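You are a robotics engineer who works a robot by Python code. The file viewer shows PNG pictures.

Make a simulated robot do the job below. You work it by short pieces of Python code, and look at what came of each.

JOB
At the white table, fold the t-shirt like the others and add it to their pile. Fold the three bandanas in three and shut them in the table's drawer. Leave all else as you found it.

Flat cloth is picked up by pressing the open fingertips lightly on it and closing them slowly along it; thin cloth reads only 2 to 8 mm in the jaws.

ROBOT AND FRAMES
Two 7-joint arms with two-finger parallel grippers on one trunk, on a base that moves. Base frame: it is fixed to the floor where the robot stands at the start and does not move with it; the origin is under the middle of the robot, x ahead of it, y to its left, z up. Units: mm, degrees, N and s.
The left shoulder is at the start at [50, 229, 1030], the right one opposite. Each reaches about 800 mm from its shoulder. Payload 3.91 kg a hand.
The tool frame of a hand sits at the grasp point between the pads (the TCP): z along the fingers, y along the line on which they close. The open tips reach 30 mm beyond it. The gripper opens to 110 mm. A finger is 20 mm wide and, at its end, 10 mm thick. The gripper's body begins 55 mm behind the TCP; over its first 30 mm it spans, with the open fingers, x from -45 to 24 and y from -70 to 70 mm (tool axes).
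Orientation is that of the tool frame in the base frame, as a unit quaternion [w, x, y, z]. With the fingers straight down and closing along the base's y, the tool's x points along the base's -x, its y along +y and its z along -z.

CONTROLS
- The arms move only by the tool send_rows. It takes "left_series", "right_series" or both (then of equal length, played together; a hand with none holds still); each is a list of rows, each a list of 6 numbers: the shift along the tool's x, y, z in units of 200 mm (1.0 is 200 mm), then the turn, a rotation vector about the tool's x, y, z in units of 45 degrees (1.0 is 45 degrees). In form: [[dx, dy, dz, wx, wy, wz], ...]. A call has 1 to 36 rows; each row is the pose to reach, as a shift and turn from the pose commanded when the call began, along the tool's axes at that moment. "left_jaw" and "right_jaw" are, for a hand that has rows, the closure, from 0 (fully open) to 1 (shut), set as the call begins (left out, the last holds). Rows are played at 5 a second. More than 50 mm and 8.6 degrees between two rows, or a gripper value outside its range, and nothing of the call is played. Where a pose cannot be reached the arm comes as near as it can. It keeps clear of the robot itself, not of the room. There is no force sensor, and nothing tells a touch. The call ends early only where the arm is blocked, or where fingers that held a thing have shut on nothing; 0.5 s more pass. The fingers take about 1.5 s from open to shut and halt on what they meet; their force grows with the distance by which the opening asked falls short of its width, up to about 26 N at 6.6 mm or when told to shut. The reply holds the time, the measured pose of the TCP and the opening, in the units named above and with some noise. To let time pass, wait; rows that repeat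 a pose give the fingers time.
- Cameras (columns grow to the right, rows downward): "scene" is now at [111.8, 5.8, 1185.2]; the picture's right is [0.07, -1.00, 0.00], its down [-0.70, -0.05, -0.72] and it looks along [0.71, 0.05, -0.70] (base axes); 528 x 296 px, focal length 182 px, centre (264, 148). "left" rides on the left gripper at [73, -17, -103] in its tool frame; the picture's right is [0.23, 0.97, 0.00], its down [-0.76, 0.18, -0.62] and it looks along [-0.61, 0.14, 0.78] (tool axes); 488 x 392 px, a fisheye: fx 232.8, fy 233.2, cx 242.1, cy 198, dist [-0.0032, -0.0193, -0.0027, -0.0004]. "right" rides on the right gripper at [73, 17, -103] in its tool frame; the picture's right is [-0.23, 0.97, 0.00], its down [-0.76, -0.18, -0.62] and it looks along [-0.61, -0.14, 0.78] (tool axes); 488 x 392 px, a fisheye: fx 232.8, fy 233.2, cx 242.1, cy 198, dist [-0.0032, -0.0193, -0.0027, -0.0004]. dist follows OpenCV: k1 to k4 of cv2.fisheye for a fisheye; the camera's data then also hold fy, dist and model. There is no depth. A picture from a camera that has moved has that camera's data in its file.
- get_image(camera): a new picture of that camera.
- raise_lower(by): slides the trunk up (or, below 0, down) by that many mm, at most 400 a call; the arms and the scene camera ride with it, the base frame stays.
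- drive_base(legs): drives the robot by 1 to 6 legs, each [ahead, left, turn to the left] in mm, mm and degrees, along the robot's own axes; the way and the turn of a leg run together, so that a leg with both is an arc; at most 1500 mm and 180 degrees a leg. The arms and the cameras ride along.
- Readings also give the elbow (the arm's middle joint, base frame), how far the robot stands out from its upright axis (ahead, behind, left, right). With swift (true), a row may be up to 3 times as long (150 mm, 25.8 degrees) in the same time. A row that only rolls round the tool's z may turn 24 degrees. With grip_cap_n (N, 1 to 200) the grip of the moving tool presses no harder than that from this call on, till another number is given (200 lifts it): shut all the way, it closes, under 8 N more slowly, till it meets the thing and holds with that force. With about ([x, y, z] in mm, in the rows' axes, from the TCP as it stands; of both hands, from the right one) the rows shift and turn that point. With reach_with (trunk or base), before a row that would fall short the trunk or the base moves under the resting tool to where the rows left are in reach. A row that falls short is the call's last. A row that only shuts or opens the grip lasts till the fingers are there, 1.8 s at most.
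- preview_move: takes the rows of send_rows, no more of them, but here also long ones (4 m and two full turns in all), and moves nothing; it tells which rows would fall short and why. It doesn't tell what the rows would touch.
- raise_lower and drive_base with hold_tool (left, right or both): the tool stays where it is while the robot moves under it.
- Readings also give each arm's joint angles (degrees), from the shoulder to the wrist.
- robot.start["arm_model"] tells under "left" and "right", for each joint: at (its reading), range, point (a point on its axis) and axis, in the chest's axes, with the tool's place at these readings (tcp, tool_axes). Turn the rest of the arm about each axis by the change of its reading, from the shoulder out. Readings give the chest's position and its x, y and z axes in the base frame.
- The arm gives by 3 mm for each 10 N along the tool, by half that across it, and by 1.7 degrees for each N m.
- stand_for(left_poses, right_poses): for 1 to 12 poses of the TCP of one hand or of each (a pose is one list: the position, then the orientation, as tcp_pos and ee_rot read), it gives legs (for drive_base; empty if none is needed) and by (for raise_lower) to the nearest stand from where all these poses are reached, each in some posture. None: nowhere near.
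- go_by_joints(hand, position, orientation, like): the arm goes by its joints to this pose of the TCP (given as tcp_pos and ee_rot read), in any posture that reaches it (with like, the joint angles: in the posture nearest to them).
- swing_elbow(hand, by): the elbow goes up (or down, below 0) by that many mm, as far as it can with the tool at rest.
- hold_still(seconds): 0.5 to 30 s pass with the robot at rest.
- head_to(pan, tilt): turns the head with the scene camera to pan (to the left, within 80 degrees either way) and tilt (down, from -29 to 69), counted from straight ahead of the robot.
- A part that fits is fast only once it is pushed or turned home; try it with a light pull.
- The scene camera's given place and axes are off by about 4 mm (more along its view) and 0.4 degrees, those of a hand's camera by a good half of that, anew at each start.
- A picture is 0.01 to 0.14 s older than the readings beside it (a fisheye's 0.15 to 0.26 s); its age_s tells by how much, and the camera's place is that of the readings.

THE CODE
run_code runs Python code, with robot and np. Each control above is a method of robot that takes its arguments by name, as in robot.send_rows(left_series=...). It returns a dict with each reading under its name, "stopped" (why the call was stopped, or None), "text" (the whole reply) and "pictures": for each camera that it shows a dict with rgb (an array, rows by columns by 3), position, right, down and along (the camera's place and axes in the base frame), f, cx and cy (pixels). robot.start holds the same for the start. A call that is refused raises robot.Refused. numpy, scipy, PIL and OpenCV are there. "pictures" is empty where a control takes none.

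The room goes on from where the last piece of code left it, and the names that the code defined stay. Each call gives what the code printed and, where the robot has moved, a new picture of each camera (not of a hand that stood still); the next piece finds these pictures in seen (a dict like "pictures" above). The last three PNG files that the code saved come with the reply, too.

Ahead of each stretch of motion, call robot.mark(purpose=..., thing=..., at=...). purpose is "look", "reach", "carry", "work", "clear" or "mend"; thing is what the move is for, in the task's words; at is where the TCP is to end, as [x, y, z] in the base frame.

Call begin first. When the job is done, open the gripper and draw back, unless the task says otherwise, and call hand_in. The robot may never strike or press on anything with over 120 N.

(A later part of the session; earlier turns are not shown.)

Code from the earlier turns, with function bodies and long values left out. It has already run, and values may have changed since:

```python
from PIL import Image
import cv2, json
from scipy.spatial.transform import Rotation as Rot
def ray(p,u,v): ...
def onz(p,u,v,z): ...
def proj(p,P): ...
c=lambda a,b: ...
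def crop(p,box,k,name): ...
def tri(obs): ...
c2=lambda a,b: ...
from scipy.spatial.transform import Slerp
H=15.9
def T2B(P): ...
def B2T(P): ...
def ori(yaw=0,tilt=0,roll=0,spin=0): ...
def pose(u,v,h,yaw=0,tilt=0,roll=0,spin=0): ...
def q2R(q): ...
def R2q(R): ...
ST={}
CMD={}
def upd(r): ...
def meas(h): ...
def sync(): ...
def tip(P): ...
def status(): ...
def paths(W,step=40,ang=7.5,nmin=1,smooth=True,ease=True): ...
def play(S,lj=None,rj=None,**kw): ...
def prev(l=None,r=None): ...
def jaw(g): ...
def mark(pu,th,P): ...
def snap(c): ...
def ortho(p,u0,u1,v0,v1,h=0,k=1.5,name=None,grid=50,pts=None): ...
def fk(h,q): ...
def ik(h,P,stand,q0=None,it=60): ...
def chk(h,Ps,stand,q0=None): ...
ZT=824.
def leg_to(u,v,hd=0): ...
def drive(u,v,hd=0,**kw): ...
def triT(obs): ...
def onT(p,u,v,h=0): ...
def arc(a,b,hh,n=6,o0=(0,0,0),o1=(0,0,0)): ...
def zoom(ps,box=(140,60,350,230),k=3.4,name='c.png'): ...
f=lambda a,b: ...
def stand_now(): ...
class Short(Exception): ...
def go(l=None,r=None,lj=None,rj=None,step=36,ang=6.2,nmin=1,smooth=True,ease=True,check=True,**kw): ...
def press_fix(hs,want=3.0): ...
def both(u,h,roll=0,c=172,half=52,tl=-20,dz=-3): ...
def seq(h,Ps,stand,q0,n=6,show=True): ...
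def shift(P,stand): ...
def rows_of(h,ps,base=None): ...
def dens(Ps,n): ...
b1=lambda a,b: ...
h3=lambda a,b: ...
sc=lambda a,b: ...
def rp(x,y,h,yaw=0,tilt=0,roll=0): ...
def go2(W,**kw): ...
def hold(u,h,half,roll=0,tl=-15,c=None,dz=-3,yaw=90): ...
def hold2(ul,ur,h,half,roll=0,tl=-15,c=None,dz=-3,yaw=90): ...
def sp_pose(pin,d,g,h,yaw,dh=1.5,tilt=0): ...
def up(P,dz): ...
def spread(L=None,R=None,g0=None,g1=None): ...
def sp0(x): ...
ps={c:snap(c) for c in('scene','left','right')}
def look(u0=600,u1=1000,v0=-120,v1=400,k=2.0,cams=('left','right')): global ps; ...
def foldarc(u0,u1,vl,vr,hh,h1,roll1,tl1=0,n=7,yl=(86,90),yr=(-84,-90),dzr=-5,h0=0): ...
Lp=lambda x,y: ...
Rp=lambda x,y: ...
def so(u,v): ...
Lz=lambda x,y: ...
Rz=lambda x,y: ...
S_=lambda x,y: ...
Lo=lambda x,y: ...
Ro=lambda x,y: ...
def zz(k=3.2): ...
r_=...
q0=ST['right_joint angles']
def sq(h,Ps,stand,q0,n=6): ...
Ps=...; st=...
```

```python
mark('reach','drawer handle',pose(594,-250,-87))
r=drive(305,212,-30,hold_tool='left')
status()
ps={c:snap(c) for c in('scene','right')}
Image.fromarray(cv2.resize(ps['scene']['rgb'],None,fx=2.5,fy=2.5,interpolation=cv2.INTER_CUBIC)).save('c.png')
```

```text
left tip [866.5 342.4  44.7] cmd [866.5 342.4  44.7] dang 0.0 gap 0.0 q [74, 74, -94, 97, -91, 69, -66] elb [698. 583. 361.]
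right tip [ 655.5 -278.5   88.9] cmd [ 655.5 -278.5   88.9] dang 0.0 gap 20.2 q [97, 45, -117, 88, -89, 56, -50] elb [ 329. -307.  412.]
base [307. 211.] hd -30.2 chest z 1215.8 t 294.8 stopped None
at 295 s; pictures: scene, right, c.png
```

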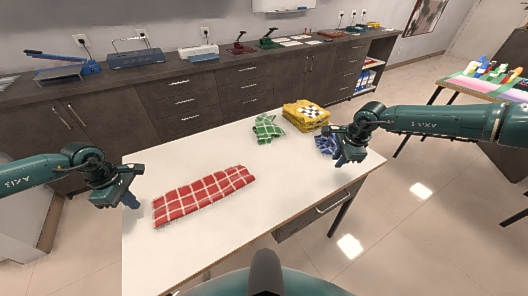

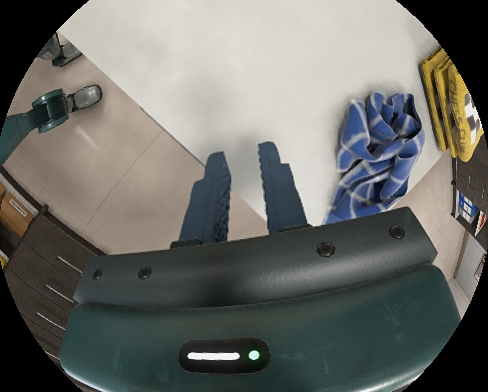

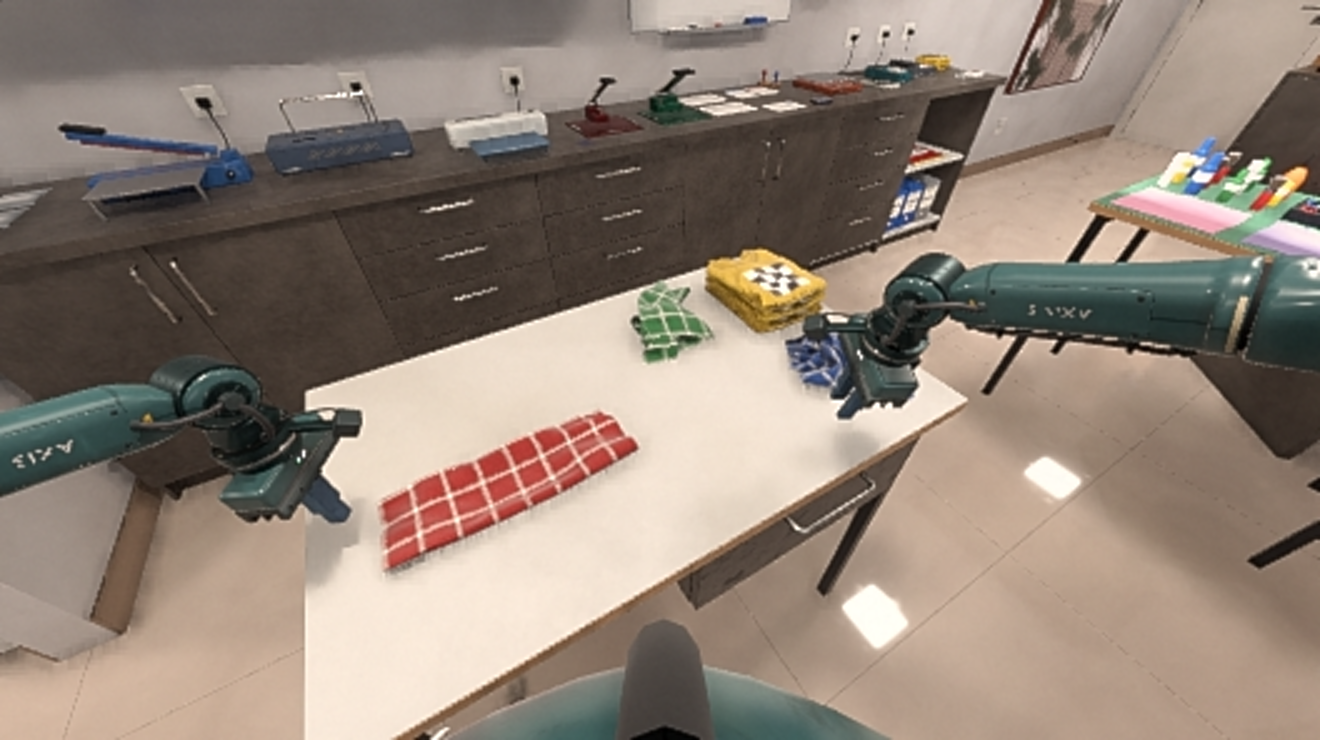

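```python
pS0=ps['scene']
r_=[pose(590,-265,62,-100,-2,22),pose(560,-255,-16,-90,0,27)]
mark('reach','drawer handle',pose(594,-255,-87,-90,0,27))
r=go(r=r_,rj=jaw(36))
status()
ps={c:snap(c) for c in('scene','right')}
im=cv2.resize(ps['right']['rgb'],None,fx=2.5,fy=2.5,interpolation=cv2.INTER_CUBIC)
for P in[(588,-190,-74),(588,-230,-74),(588,-270,-74),(588,-351,-74),(630,-190,-74),(630,-351,-74),(610,-190,0),(610,-351,0)]:
    q=proj(ps['right'],T2B([P[0],P[1],ZT+P[2]-5]));cv2.circle(im,(int((q[0]+.5)*2.5),int((q[1]+.5)*2.5)),5,(255,0,0),1)
Image.fromarray(im).save('b.png')
crop(ps['scene'],(260,140,420,250),8,'c.png')
```

```text
left tip [866.5 342.4  44.7] cmd [866.5 342.4  44.7] dang 0.0 gap 0.0 q [74, 74, -94, 97, -91, 69, -66] elb [698. 583. 361.]
right tip [ 559.8 -254.3  -16.3] cmd [ 560. -255.  -16.] dang 0.3 gap 36.2 q [83, 62, -124, 107, -127, 30, -54] elb [ 231. -322.  362.]
base [307. 211.] hd -30.2 chest z 1215.9 t 296.4 stopped None
at 296 s; pictures: scene, right, b.png, c.png
```

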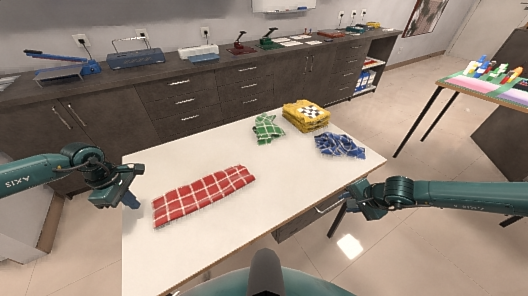

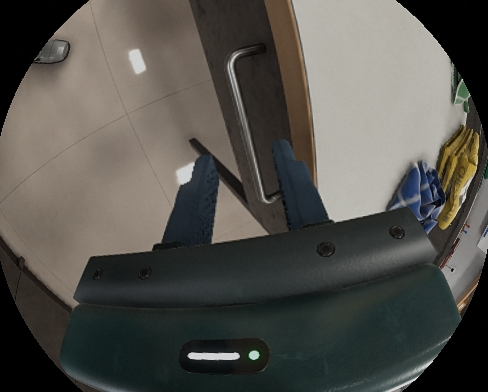

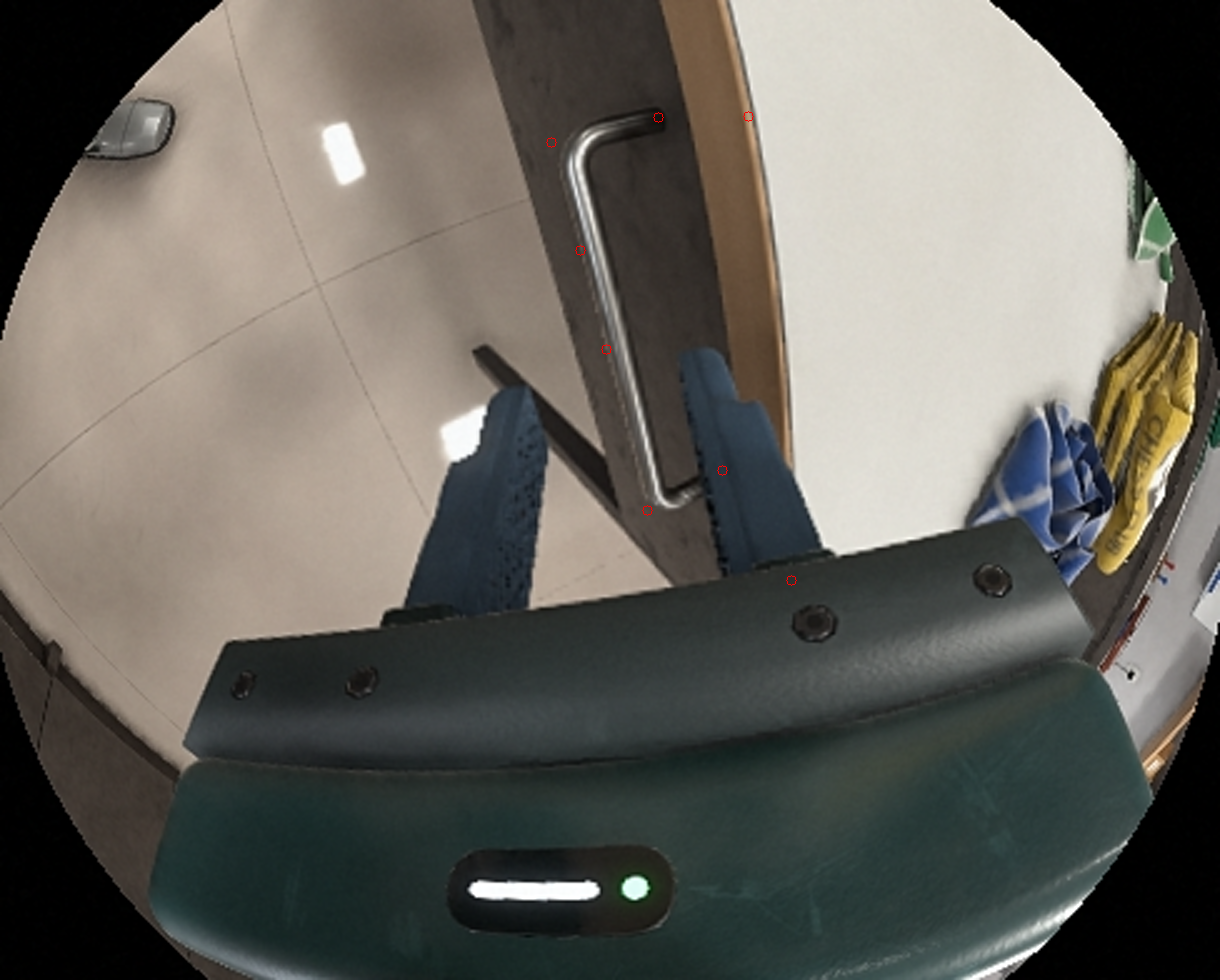

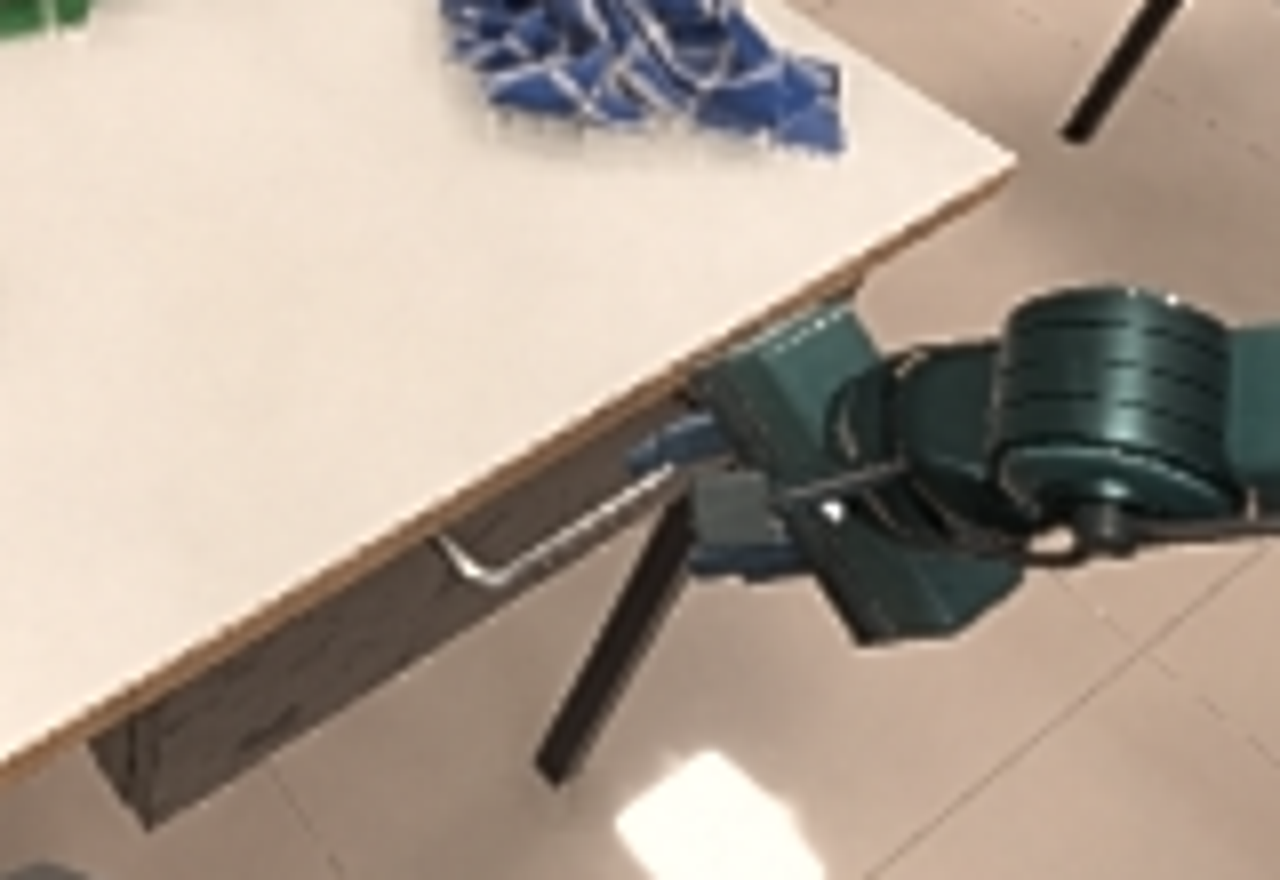

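```python
Rq=lambda x,y:(ps['right'],(x+.5)/2.5-.5,(y+.5)/2.5-.5)
Sq=lambda x,y:(pS0,(x+.5)/2.5-.5,(y+.5)/2.5-.5)
Sc=lambda x,y:(ps['scene'],260+(x+.5)/8-.5,140+(y+.5)/8-.5)
print('near',triT([Rq(570,137),Sc(478,586)]),'far',triT([Rq(663,508),Sq(876,485)]))
for h in(-70,-75,-80,-85,-90,-95):print(h,onT(*Rq(578,175),h),onT(*Rq(615,325),h),onT(*Rq(654,480),h),'post',onT(*Rq(660,119),h),'S',onT(*Sc(560,538),h))
print('edge',onT(*Rq(752,117),-5),onT(*Rq(788,380),-5))
for u in(625,630,635):
    for px in[(472,0),(560,250),(615,490)]:
        hs=np.arange(-300,-20,1.);P=np.array([onT(*Rq(*px),h) for h in hs]);i=np.argmin(abs(P[:,0]-u));print(u,P[i],end=' ')
    hs=np.arange(-300,-20,1.);P=np.array([onT(*Sc(150,830),h) for h in hs]);i=np.argmin(abs(P[:,0]-u));print('S',P[i])
```

```text
near (array([ 588.9, -189.2,  -67.1]), [1.0, 1.0]) far (array([ 586.1, -340.6,  -59.3]), [3.7, 3.7])
-70 [ 590.5 -202.9  -70. ] [ 590.  -258.3  -70. ] [ 590.9 -329.8  -70. ] post [ 625.2 -190.5  -70. ] S [ 587.3 -240.4  -70. ]
-75 [ 592.6 -203.5  -75. ] [ 592.1 -260.4  -75. ] [ 593. -334.  -75.] post [ 628.3 -190.8  -75. ] S [ 588.8 -243.6  -75. ]
-80 [ 594.7 -204.1  -80. ] [ 594.2 -262.6  -80. ] [ 595.1 -338.1  -80. ] post [ 631.4 -191.1  -80. ] S [ 590.3 -246.7  -80. ]
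-85 [ 596.8 -204.7  -85. ] [ 596.3 -264.7  -85. ] [ 597.3 -342.2  -85. ] post [ 634.4 -191.3  -85. ] S [ 591.8 -249.9  -85. ]
-90 [ 598.9 -205.3  -90. ] [ 598.4 -266.9  -90. ] [ 599.4 -346.4  -90. ] post [ 637.5 -191.6  -90. ] S [ 593.3 -253.1  -90. ]
-95 [ 601.  -205.9  -95. ] [ 600.5 -269.   -95. ] [ 601.5 -350.5  -95. ] post [ 640.6 -191.8  -95. ] S [ 594.8 -256.2  -95. ]
edge [ 611.2 -190.5   -5. ] [ 612.1 -265.9   -5. ]
625 [ 624.9  -93.6 -231. ] 625 [ 625.2 -258.9 -206. ] 625 [ 624.9 -453.1 -230. ] S [ 625.1  -46.  -242. ]
630 [ 630.1  -89.5 -247. ] 630 [ 630.1 -262.4 -220. ] 630 [ 630.1 -465.9 -246. ] S [ 629.9  -50.2 -259. ]
635 [ 634.9  -85.7 -262. ] 635 [ 635.  -265.8 -234. ] 635 [ 635.  -477.9 -261. ] S [ 635.   -54.7 -277. ]
at 296 s; pictures: none, as the robot has not moved
```

```python
PH=pose(598,-262,-84,-90,0,27)
r=go(r=[pose(582,-260,-53,-90,0,27),PH],rj=jaw(27),step=[22,12])
status()
ps={c:snap(c) for c in('right',)}
Image.fromarray(cv2.resize(ps['right']['rgb'],None,fx=2,fy=2,interpolation=cv2.INTER_CUBIC)).save('b.png')
```

```text
left tip [866.5 342.4  44.7] cmd [866.5 342.4  44.7] dang 0.0 gap 0.0 q [74, 74, -94, 97, -91, 69, -66] elb [698. 583. 361.]
right tip [ 598.1 -262.6  -83.5] cmd [ 598. -262.  -84.] dang 0.2 gap 27.2 q [74, 50, -122, 90, -126, 22, -53] elb [ 288. -310.  323.]
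base [307. 211.] hd -30.2 chest z 1215.8 t 297.9 stopped None
at 298 s; pictures: scene, right, b.png
```

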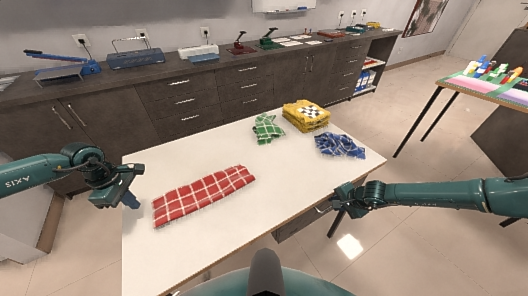

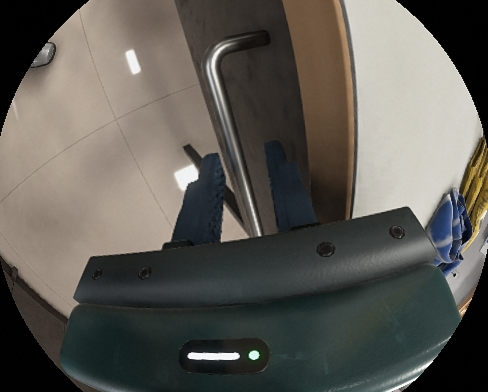

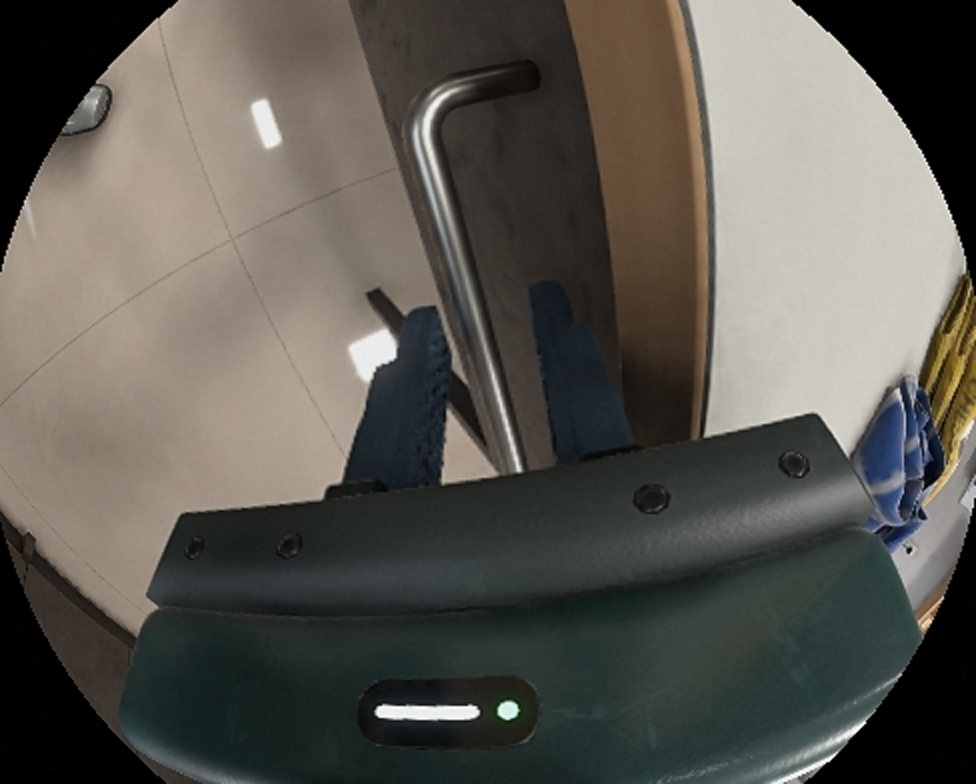

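```python
for h in(-60,-65,-70,-75,-80): print(h,onT(ps['right'],537/2,75/2,h),onT(ps['right'],424/2,130/2,h),onT(ps['right'],490/2,380/2,h))
```

```text
-60 [ 620.3 -190.2  -60. ] [ 588.3 -197.1  -60. ] [ 586.9 -267.6  -60. ]
-65 [ 623.6 -190.2  -65. ] [ 590.  -197.5  -65. ] [ 588.6 -271.4  -65. ]
-70 [ 626.8 -190.2  -70. ] [ 591.7 -197.8  -70. ] [ 590.2 -275.2  -70. ]
-75 [ 630.1 -190.3  -75. ] [ 593.4 -198.2  -75. ] [ 591.8 -278.9  -75. ]
-80 [ 633.4 -190.3  -80. ] [ 595.1 -198.5  -80. ] [ 593.5 -282.7  -80. ]
at 298 s; pictures: none, as the robot has not moved
```

```python
PH=pose(598.5,-262,-86,-90,0,27)
r=go(r=[PH],rj=1,nmin=2,check=False)
print(ST['right_finger_gap'])
mark('work','drawer: pull open',pose(400,-262,-86,-90,0,27))
r=go(r=[pose(585,-262,-86,-90,0,27),pose(560,-262,-86,-90,0,27)],step=[7,14])
status()
if not r['stopped'] and ST['right_finger_gap']>5 and abs(tip(meas('right'))[0]-560)<5:
    r=go(r=[pose(410,-262,-86,-90,0,27)],step=24)
    status()
ps={c:snap(c) for c in('scene','right')}
Image.fromarray(cv2.resize(ps['right']['rgb'],None,fx=2,fy=2,interpolation=cv2.INTER_CUBIC)).save('b.png')
crop(ps['scene'],(230,130,480,296),5,'c.png')
```

```text
9.8
left tip [866.7 342.2  44.7] cmd [866.5 342.4  44.7] dang 0.1 gap 0.0 q [74, 74, -94, 97, -91, 69, -66] elb [698. 583. 361.]
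right tip [ 562.5 -262.7  -85.3] cmd [ 560. -262.  -86.] dang 0.5 gap 9.8 q [70, 57, -120, 95, -134, 22, -50] elb [ 253. -314.  321.]
base [307. 211.] hd -30.3 chest z 1215.9 t 299.6 stopped None
left tip [866.7 342.3  44.6] cmd [866.5 342.4  44.7] dang 0.0 gap 0.0 q [74, 74, -94, 97, -91, 69, -66] elb [698. 583. 361.]
right tip [ 412.9 -263.2  -84.9] cmd [ 410. -262.  -86.] dang 0.7 gap 9.8 q [57, 80, -115, 110, -155, 17, -46] elb [ 128. -302.  345.]
base [307. 211.] hd -30.2 chest z 1215.9 t 301.4 stopped None
at 301 s; pictures: scene, right, b.png, c.png
```

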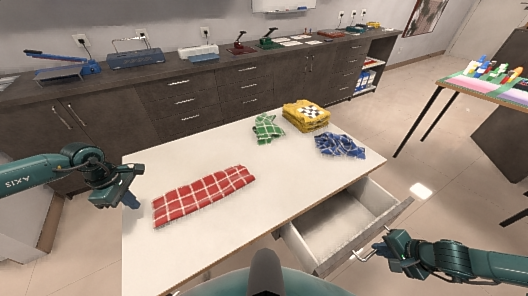

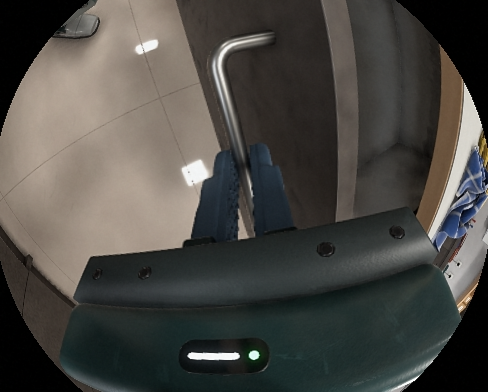

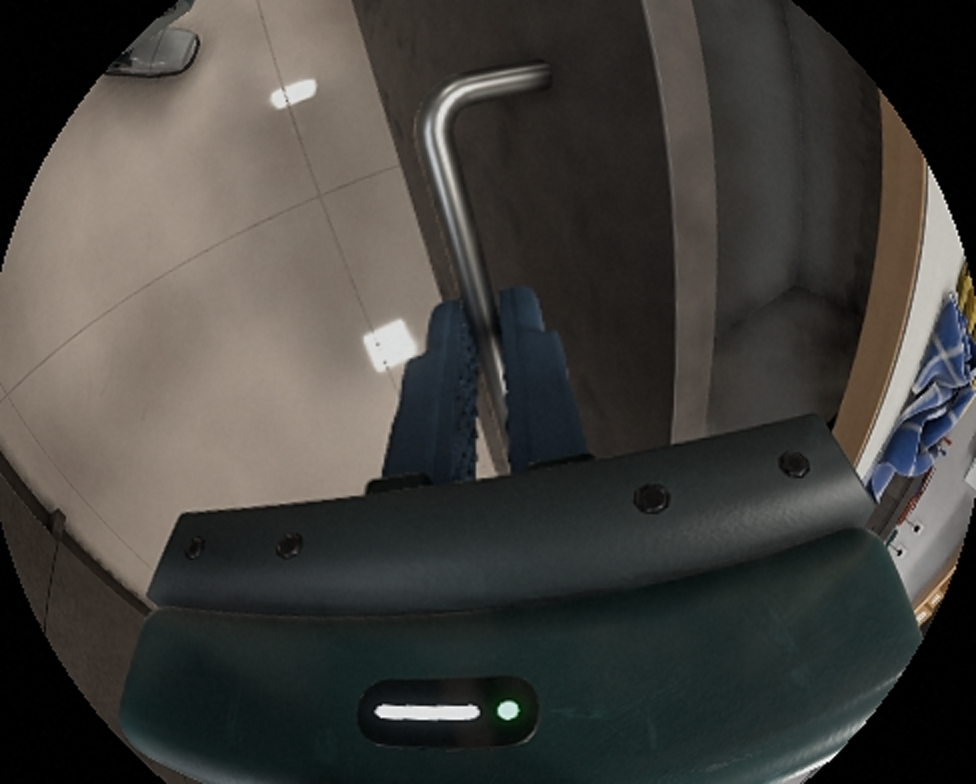

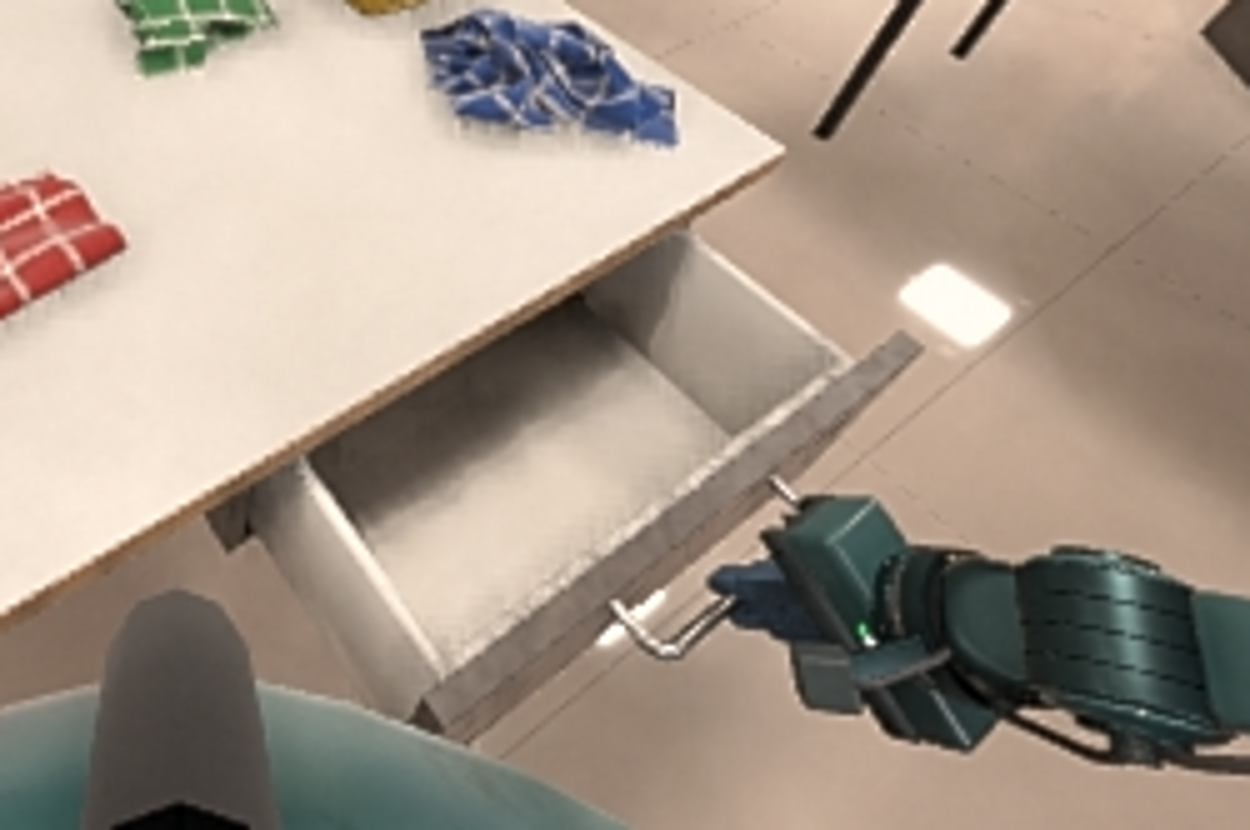

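```python
Sc=lambda x,y:(ps['scene'],230+(x+.5)/5-.5,130+(y+.5)/5-.5)
Rq=lambda x,y:(ps['right'],(x+.5)/2-.5,(y+.5)/2-.5)
def solve(o,ax,val):
    hs=np.arange(-330,0,.5);P=np.array([onT(*o,h) for h in hs]);return P[np.argmin(abs(P[:,ax]-val))]
uf=627-186
print('front top outer edge',solve(Rq(668,150),0,uf),solve(Rq(674,300),0,uf))
for h in(-25,-35):print(h,'inner edge',onT(*Rq(716,200),h),'panel R',onT(*Sc(902,331),h),onT(*Sc(922,347),h),'panel L',onT(*Sc(420,695),h))
print('back corner',triT([Rq(797,288),Sc(582,297)]))
for h in(-45,-60,-75):print(h,'Rwall',onT(*Sc(845,362),h),onT(*Sc(697,240),h),'Lwall',onT(*Sc(303,458),h),onT(*Sc(440,672),h))
for h in(-190,-205,-220,-235):print(h,'floor R',onT(*Sc(582,300),h),onT(*Sc(730,435),h),'cam',onT(*Rq(797,288),h),onT(*Rq(722,335),h),onT(*Rq(800,100),h))
```

```text
front top outer edge [ 441. -209.  -28.] [ 440.8 -245.6  -28.5]
-25 inner edge [ 453.1 -222.3  -25. ] panel R [ 457.5 -498.3  -25. ] [ 442.7 -497.2  -25. ] panel L [461.2 -38.4 -25. ]
-35 inner edge [ 466.3 -227.3  -35. ] panel R [ 458.4 -509.6  -35. ] [ 443.4 -508.5  -35. ] panel L [462.3 -41.8 -35. ]
back corner (array([ 610. , -335. ,  -69.2]), [16.5, 16.5])
-45 Rwall [ 465.7 -457.9  -45. ] [ 594.1 -463.2  -45. ] Lwall [608.1 -70.5 -45. ] [466.1 -62.7 -45. ]
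-60 Rwall [ 467.4 -473.3  -60. ] [ 598.9 -478.8  -60. ] Lwall [613.3 -76.2 -60. ] [467.7 -68.1 -60. ]
-75 Rwall [ 469.  -488.7  -75. ] [ 603.7 -494.3  -75. ] Lwall [618.5 -81.8 -75. ] [469.4 -73.5 -75. ]
-190 floor R [ 649.6 -452.7 -190. ] [ 489.9 -452.8 -190. ] cam [ 839.8 -444.9 -190. ] [ 685.2 -442.8 -190. ] [ 835.9 -224.2 -190. ]
-205 floor R [ 654.6 -464.9 -205. ] [ 491.7 -465.  -205. ] cam [ 870.6 -461.5 -205. ] [ 705.9 -459.3 -205. ] [ 866.5 -226.5 -205. ]
-220 floor R [ 659.6 -477.2 -220. ] [ 493.5 -477.3 -220. ] cam [ 901.4 -478.2 -220. ] [ 726.7 -475.8 -220. ] [ 897.  -228.8 -220. ]
-235 floor R [ 664.6 -489.4 -235. ] [ 495.3 -489.5 -235. ] cam [ 932.2 -494.8 -235. ] [ 747.4 -492.2 -235. ] [ 927.5 -231.  -235. ]
at 301 s; pictures: none, as the robot has not moved
```

```python
def hp(ub,ro,v=-262): return pose(ub+18*np.sin(np.radians(ro)),v,-70-18*np.cos(np.radians(ro)),-90,0,ro)
mark('work','drawer: pull open',hp(298,8))
r=go(r=[hp(350,17),hp(298,8)],step=[16,11])
status()
ps={c:snap(c) for c in('scene','right')}
crop(ps['scene'],(230,130,528,296),4,'c.png')
```

```text
left tip [866.7 342.6  44.2] cmd [866.5 342.4  44.7] dang 0.0 gap 0.0 q [74, 74, -94, 97, -91, 69, -66] elb [698. 583. 361.]
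right tip [ 305.6 -263.4  -84.5] cmd [ 300.5 -262.   -87.8] dang 1.2 gap 9.8 q [62, 89, -121, 115, -131, 31, -73] elb [  91. -289.  371.]
base [307. 211.] hd -30.2 chest z 1216.0 t 303.4 stopped None
at 303 s; pictures: scene, right, c.png
```

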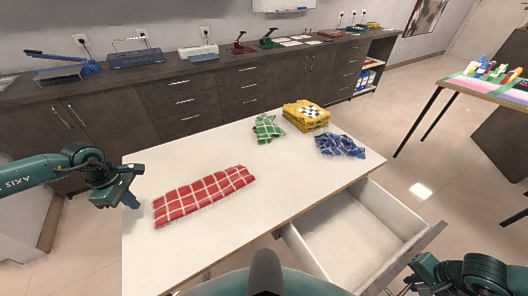

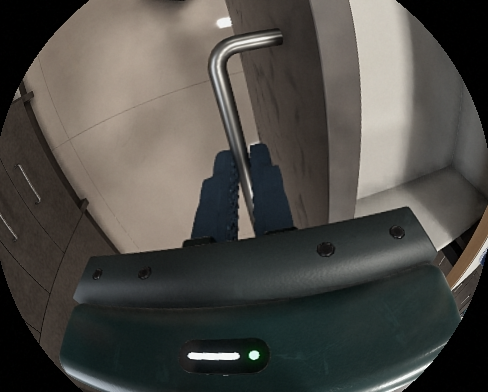

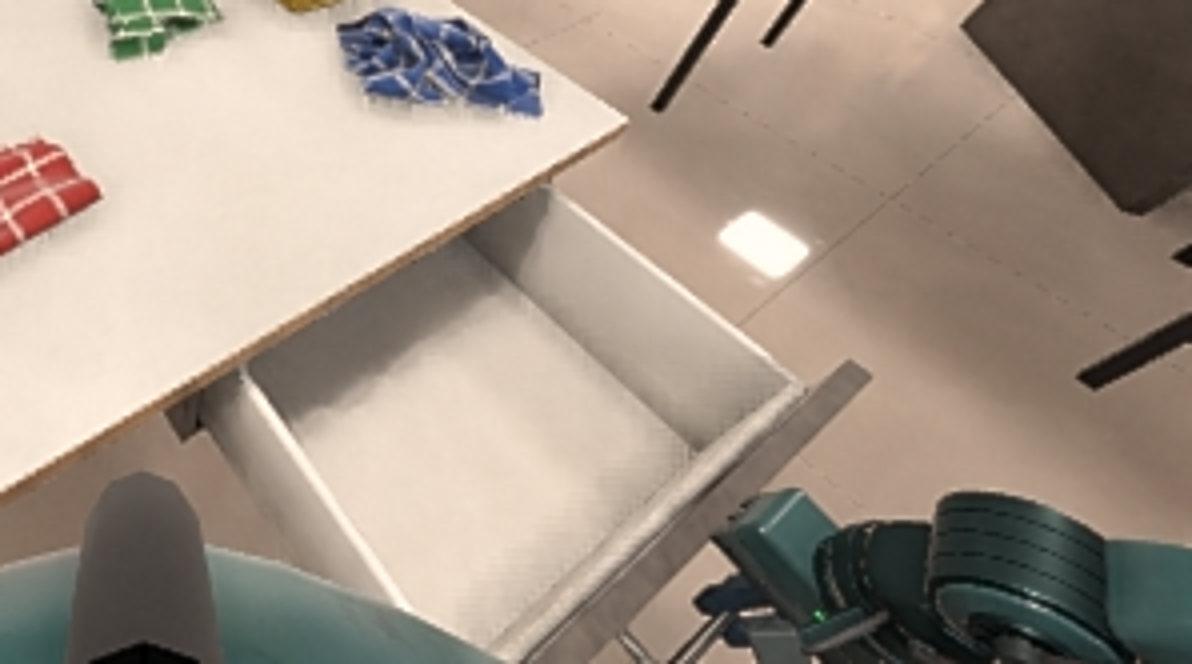

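```python
ortho(ps['scene'],700,1000,-100,380,6,2.0,'a.png')
m=meas('right');sync0=CMD['right']
r=go(r=[(m[0],m[1])],rj=jaw(28),nmin=1,check=False)
tl=tip(m)
r_=[pose(tl[0]-8,-262,-30,-88,0,8),pose(330,-250,45,-75,3,5),pose(520,-170,110,-45,10,0),pose(740,-40,100,-12,20,0),pose(822,3,55,0,22,0)]
l=[pose(866,340,52,60,-5,0),pose(862,334,62,52,0,0),pose(850,318,72,35,8,0),pose(832,292,70,12,18,0),pose(820,275,60,0,22,0)]
mark('reach','red bandana: both ends',r_[-1])
r=go(l=l,r=r_,lj=jaw(36),step=40,ang=7)
status();look(700,1000,-100,380)
```

```text
left tip [819.9 275.   59.8] cmd [820. 275.  60.] dang 0.3 gap 36.0 q [75, 68, -99, 124, -131, 75, -85] elb [714. 561. 354.]
right tip [823.2   3.5  54.4] cmd [822.   3.  55.] dang 0.3 gap 27.8 q [77, 2, -97, 69, -115, 62, -137] elb [ 496. -159.  321.]
base [307. 211.] hd -30.2 chest z 1215.6 t 309.5 stopped None
at 309 s; pictures: scene, right, left, a.png, b.png
```

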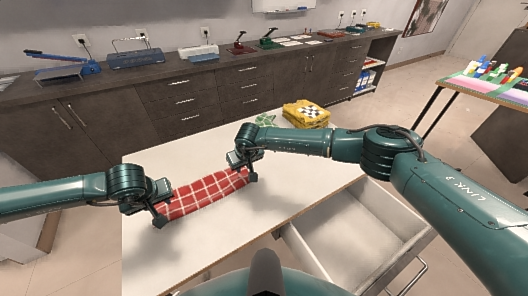

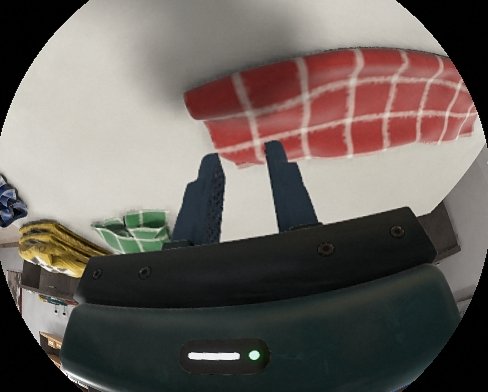

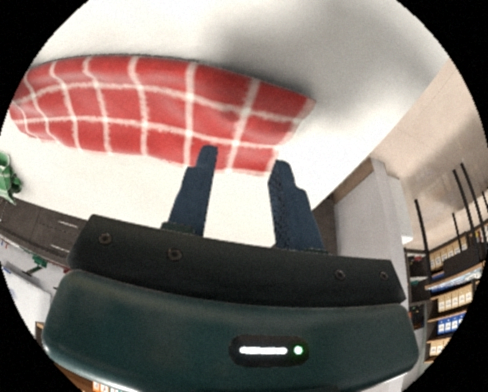

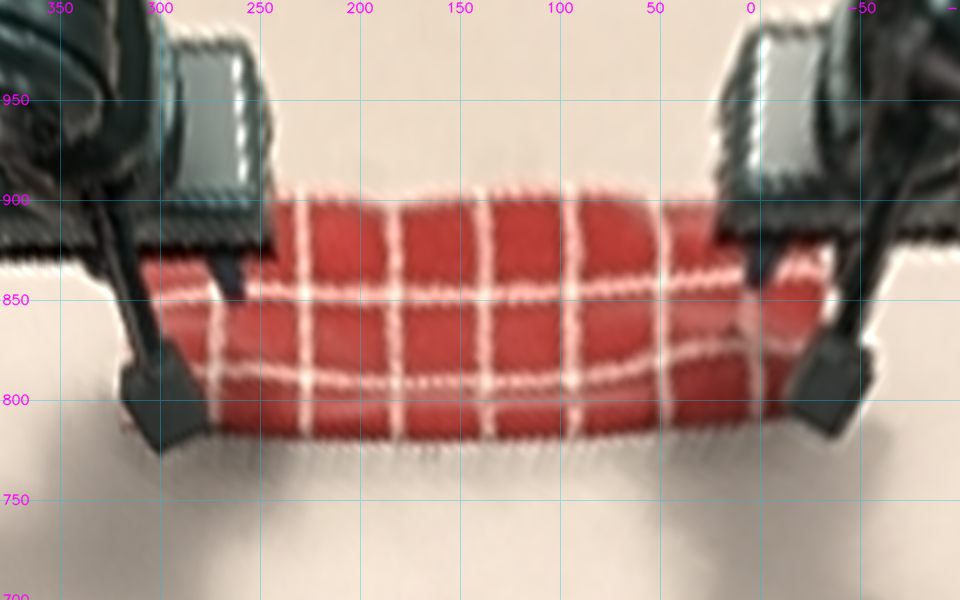

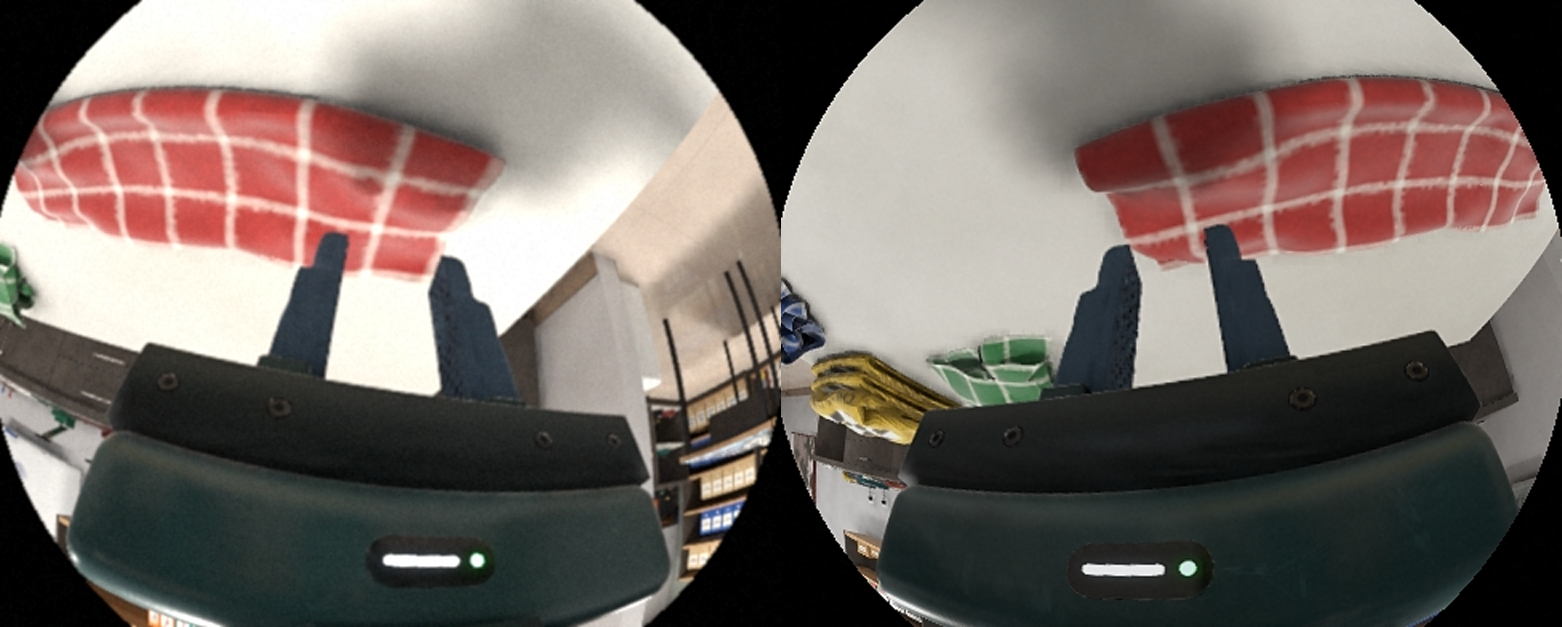

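```python
a=ortho(ps['left'],740,940,170,350,6,3.5,None,grid=25)
b=ortho(ps['right'],740,940,-70,110,2,3.5,None,grid=25)
Image.fromarray(np.hstack([a,b])).save('a.png')
```

```text
at 309 s; pictures: a.png
```

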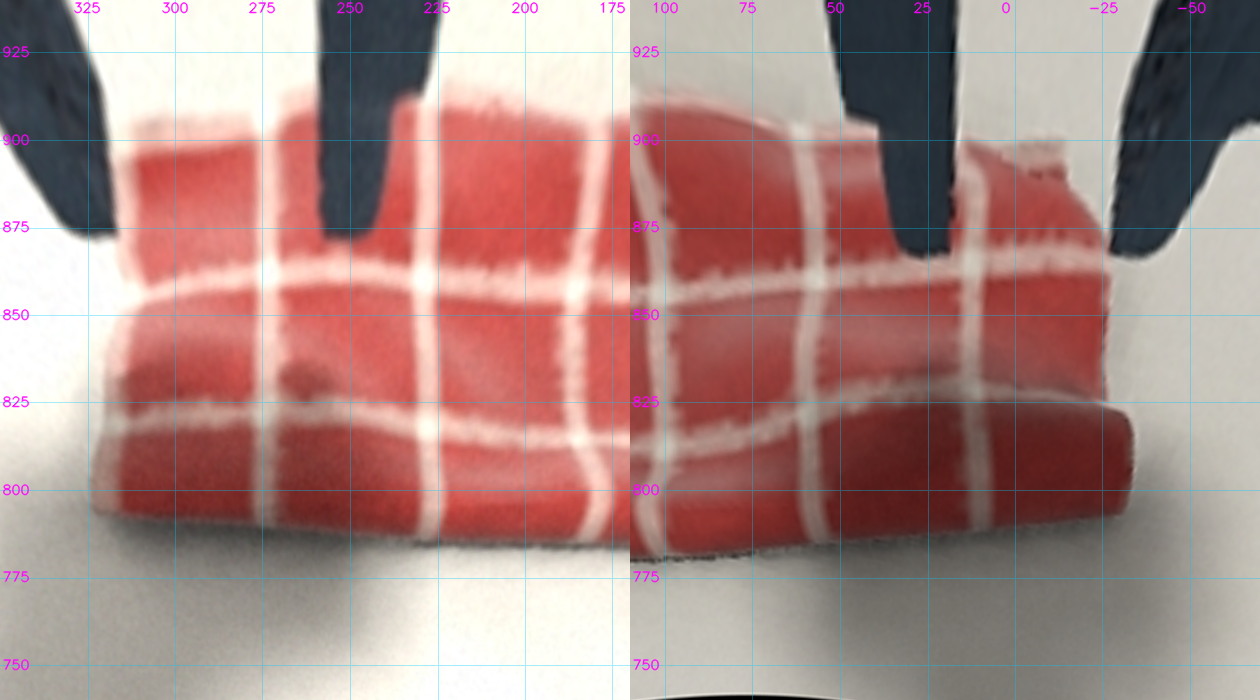

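```python
PL=pose(852,279,4.5,0,22,0);PR=pose(852,11,-1,0,22,0)
mark('reach','red bandana: both ends',PL)
r=go(l=[pose(846,279,22,0,22,0),PL],r=[pose(846,11,17,0,22,0),PR],rj=jaw(36),step=[25,9])
status();look(700,1000,-100,380);zz()
```

```text
left tip [851.5 278.8   5.2] cmd [852.  279.    4.5] dang 0.3 gap 36.0 q [72, 64, -104, 112, -134, 65, -86] elb [721. 545. 339.]
right tip [852.5  11.8  -0.5] cmd [852.  11.  -1.] dang 0.3 gap 35.8 q [71, -7, -98, 49, -114, 55, -146] elb [ 509. -108.  290.]
base [307. 211.] hd -30.2 chest z 1215.4 t 310.8 stopped None
at 311 s; pictures: scene, right, left, a.png, b.png
```

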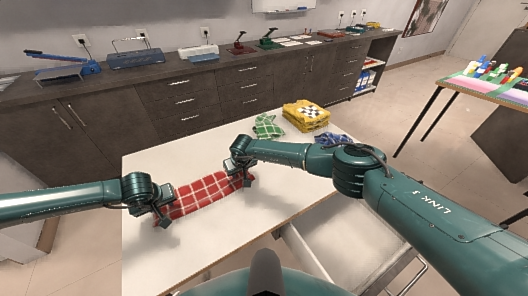

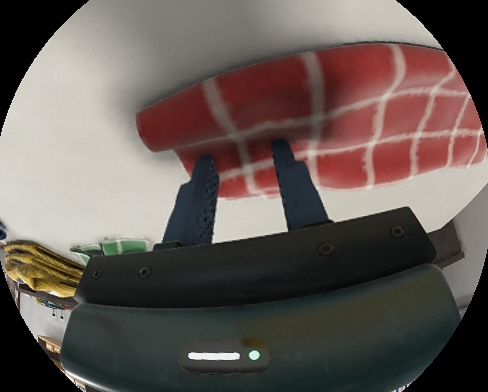

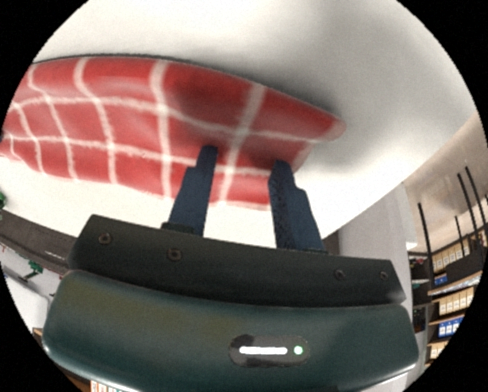

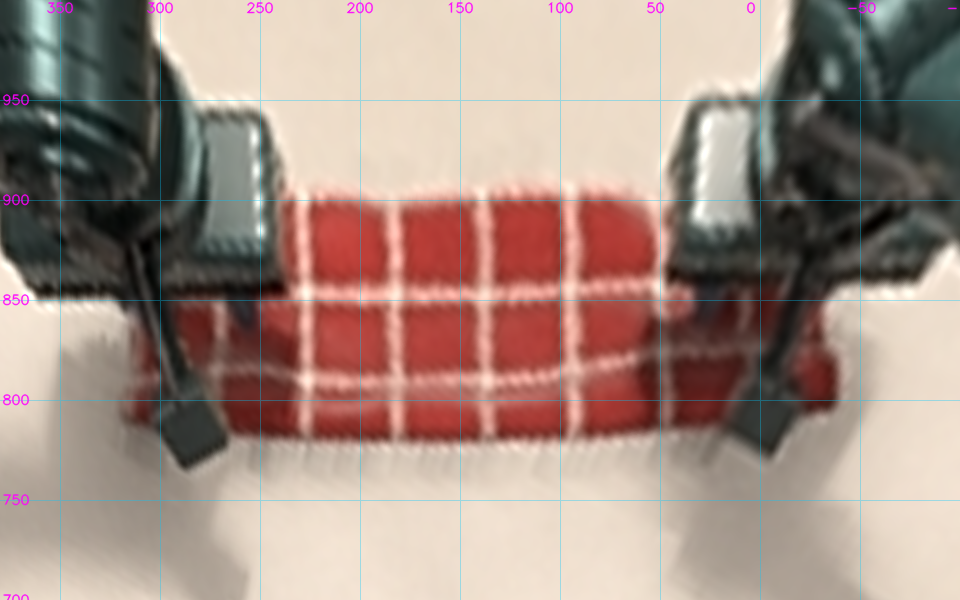

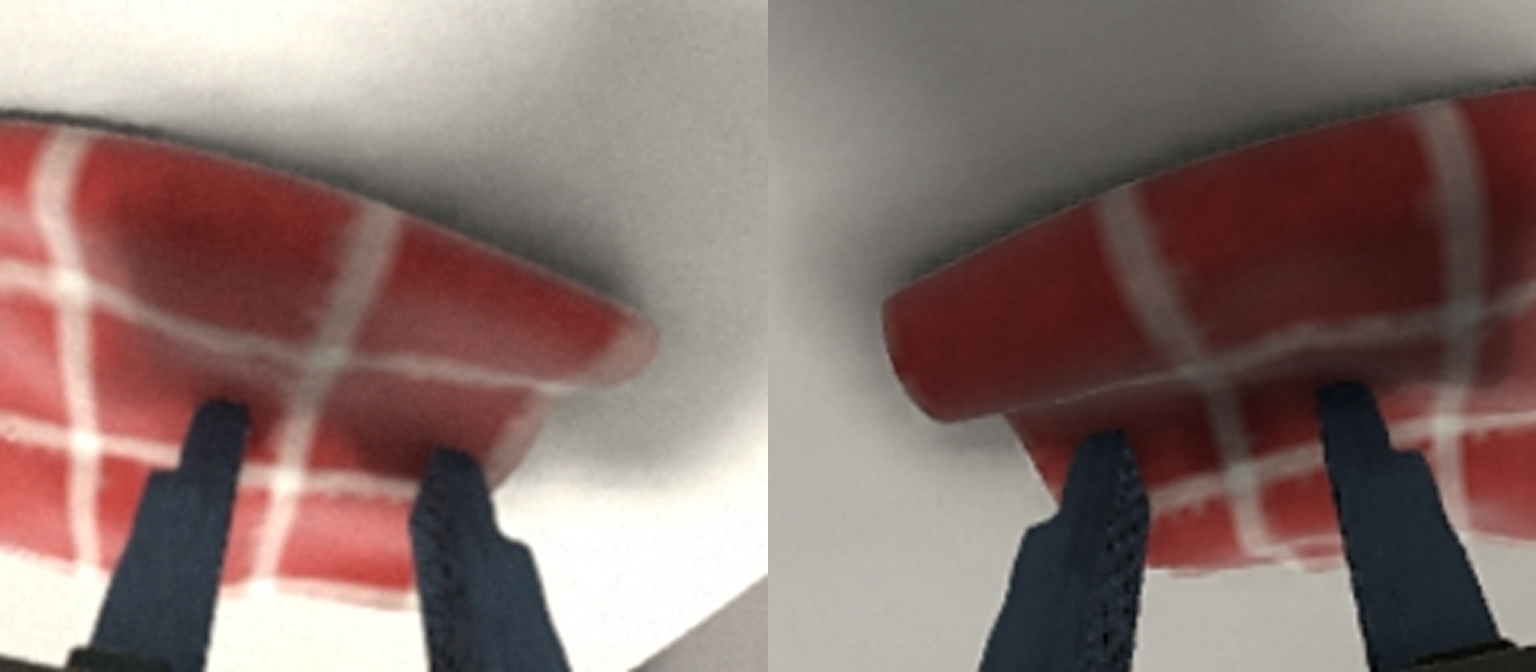

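```python
l=[pose(852,279,2.2,0,22,0),pose(852,277,2.2,0,22,0)]+[pose(852,277-i*3.2,2.2,0,22,0) for i in range(1,6)]
r_=[pose(852,11,-3.3,0,22,0),pose(852,13,-3.3,0,22,0)]+[pose(852,13+i*3.2,-3.3,0,22,0) for i in range(1,6)]
r=play({'left':l,'right':r_},1,1,grip_cap_n=14)
status();look(700,1000,-100,380);zz()
```

```text
left tip [852.  261.3   5.7] cmd [852.  261.    2.2] dang 0.4 gap 4.2 q [72, 61, -103, 111, -134, 67, -85] elb [729. 531. 334.]
right tip [852.7  28.6  -1.1] cmd [852.   29.   -3.3] dang 0.5 gap 1.8 q [71, -9, -98, 48, -115, 55, -144] elb [512. -98. 290.]
base [307. 211.] hd -30.2 chest z 1215.5 t 312.7 stopped None
at 313 s; pictures: scene, right, left, a.png, b.png
```

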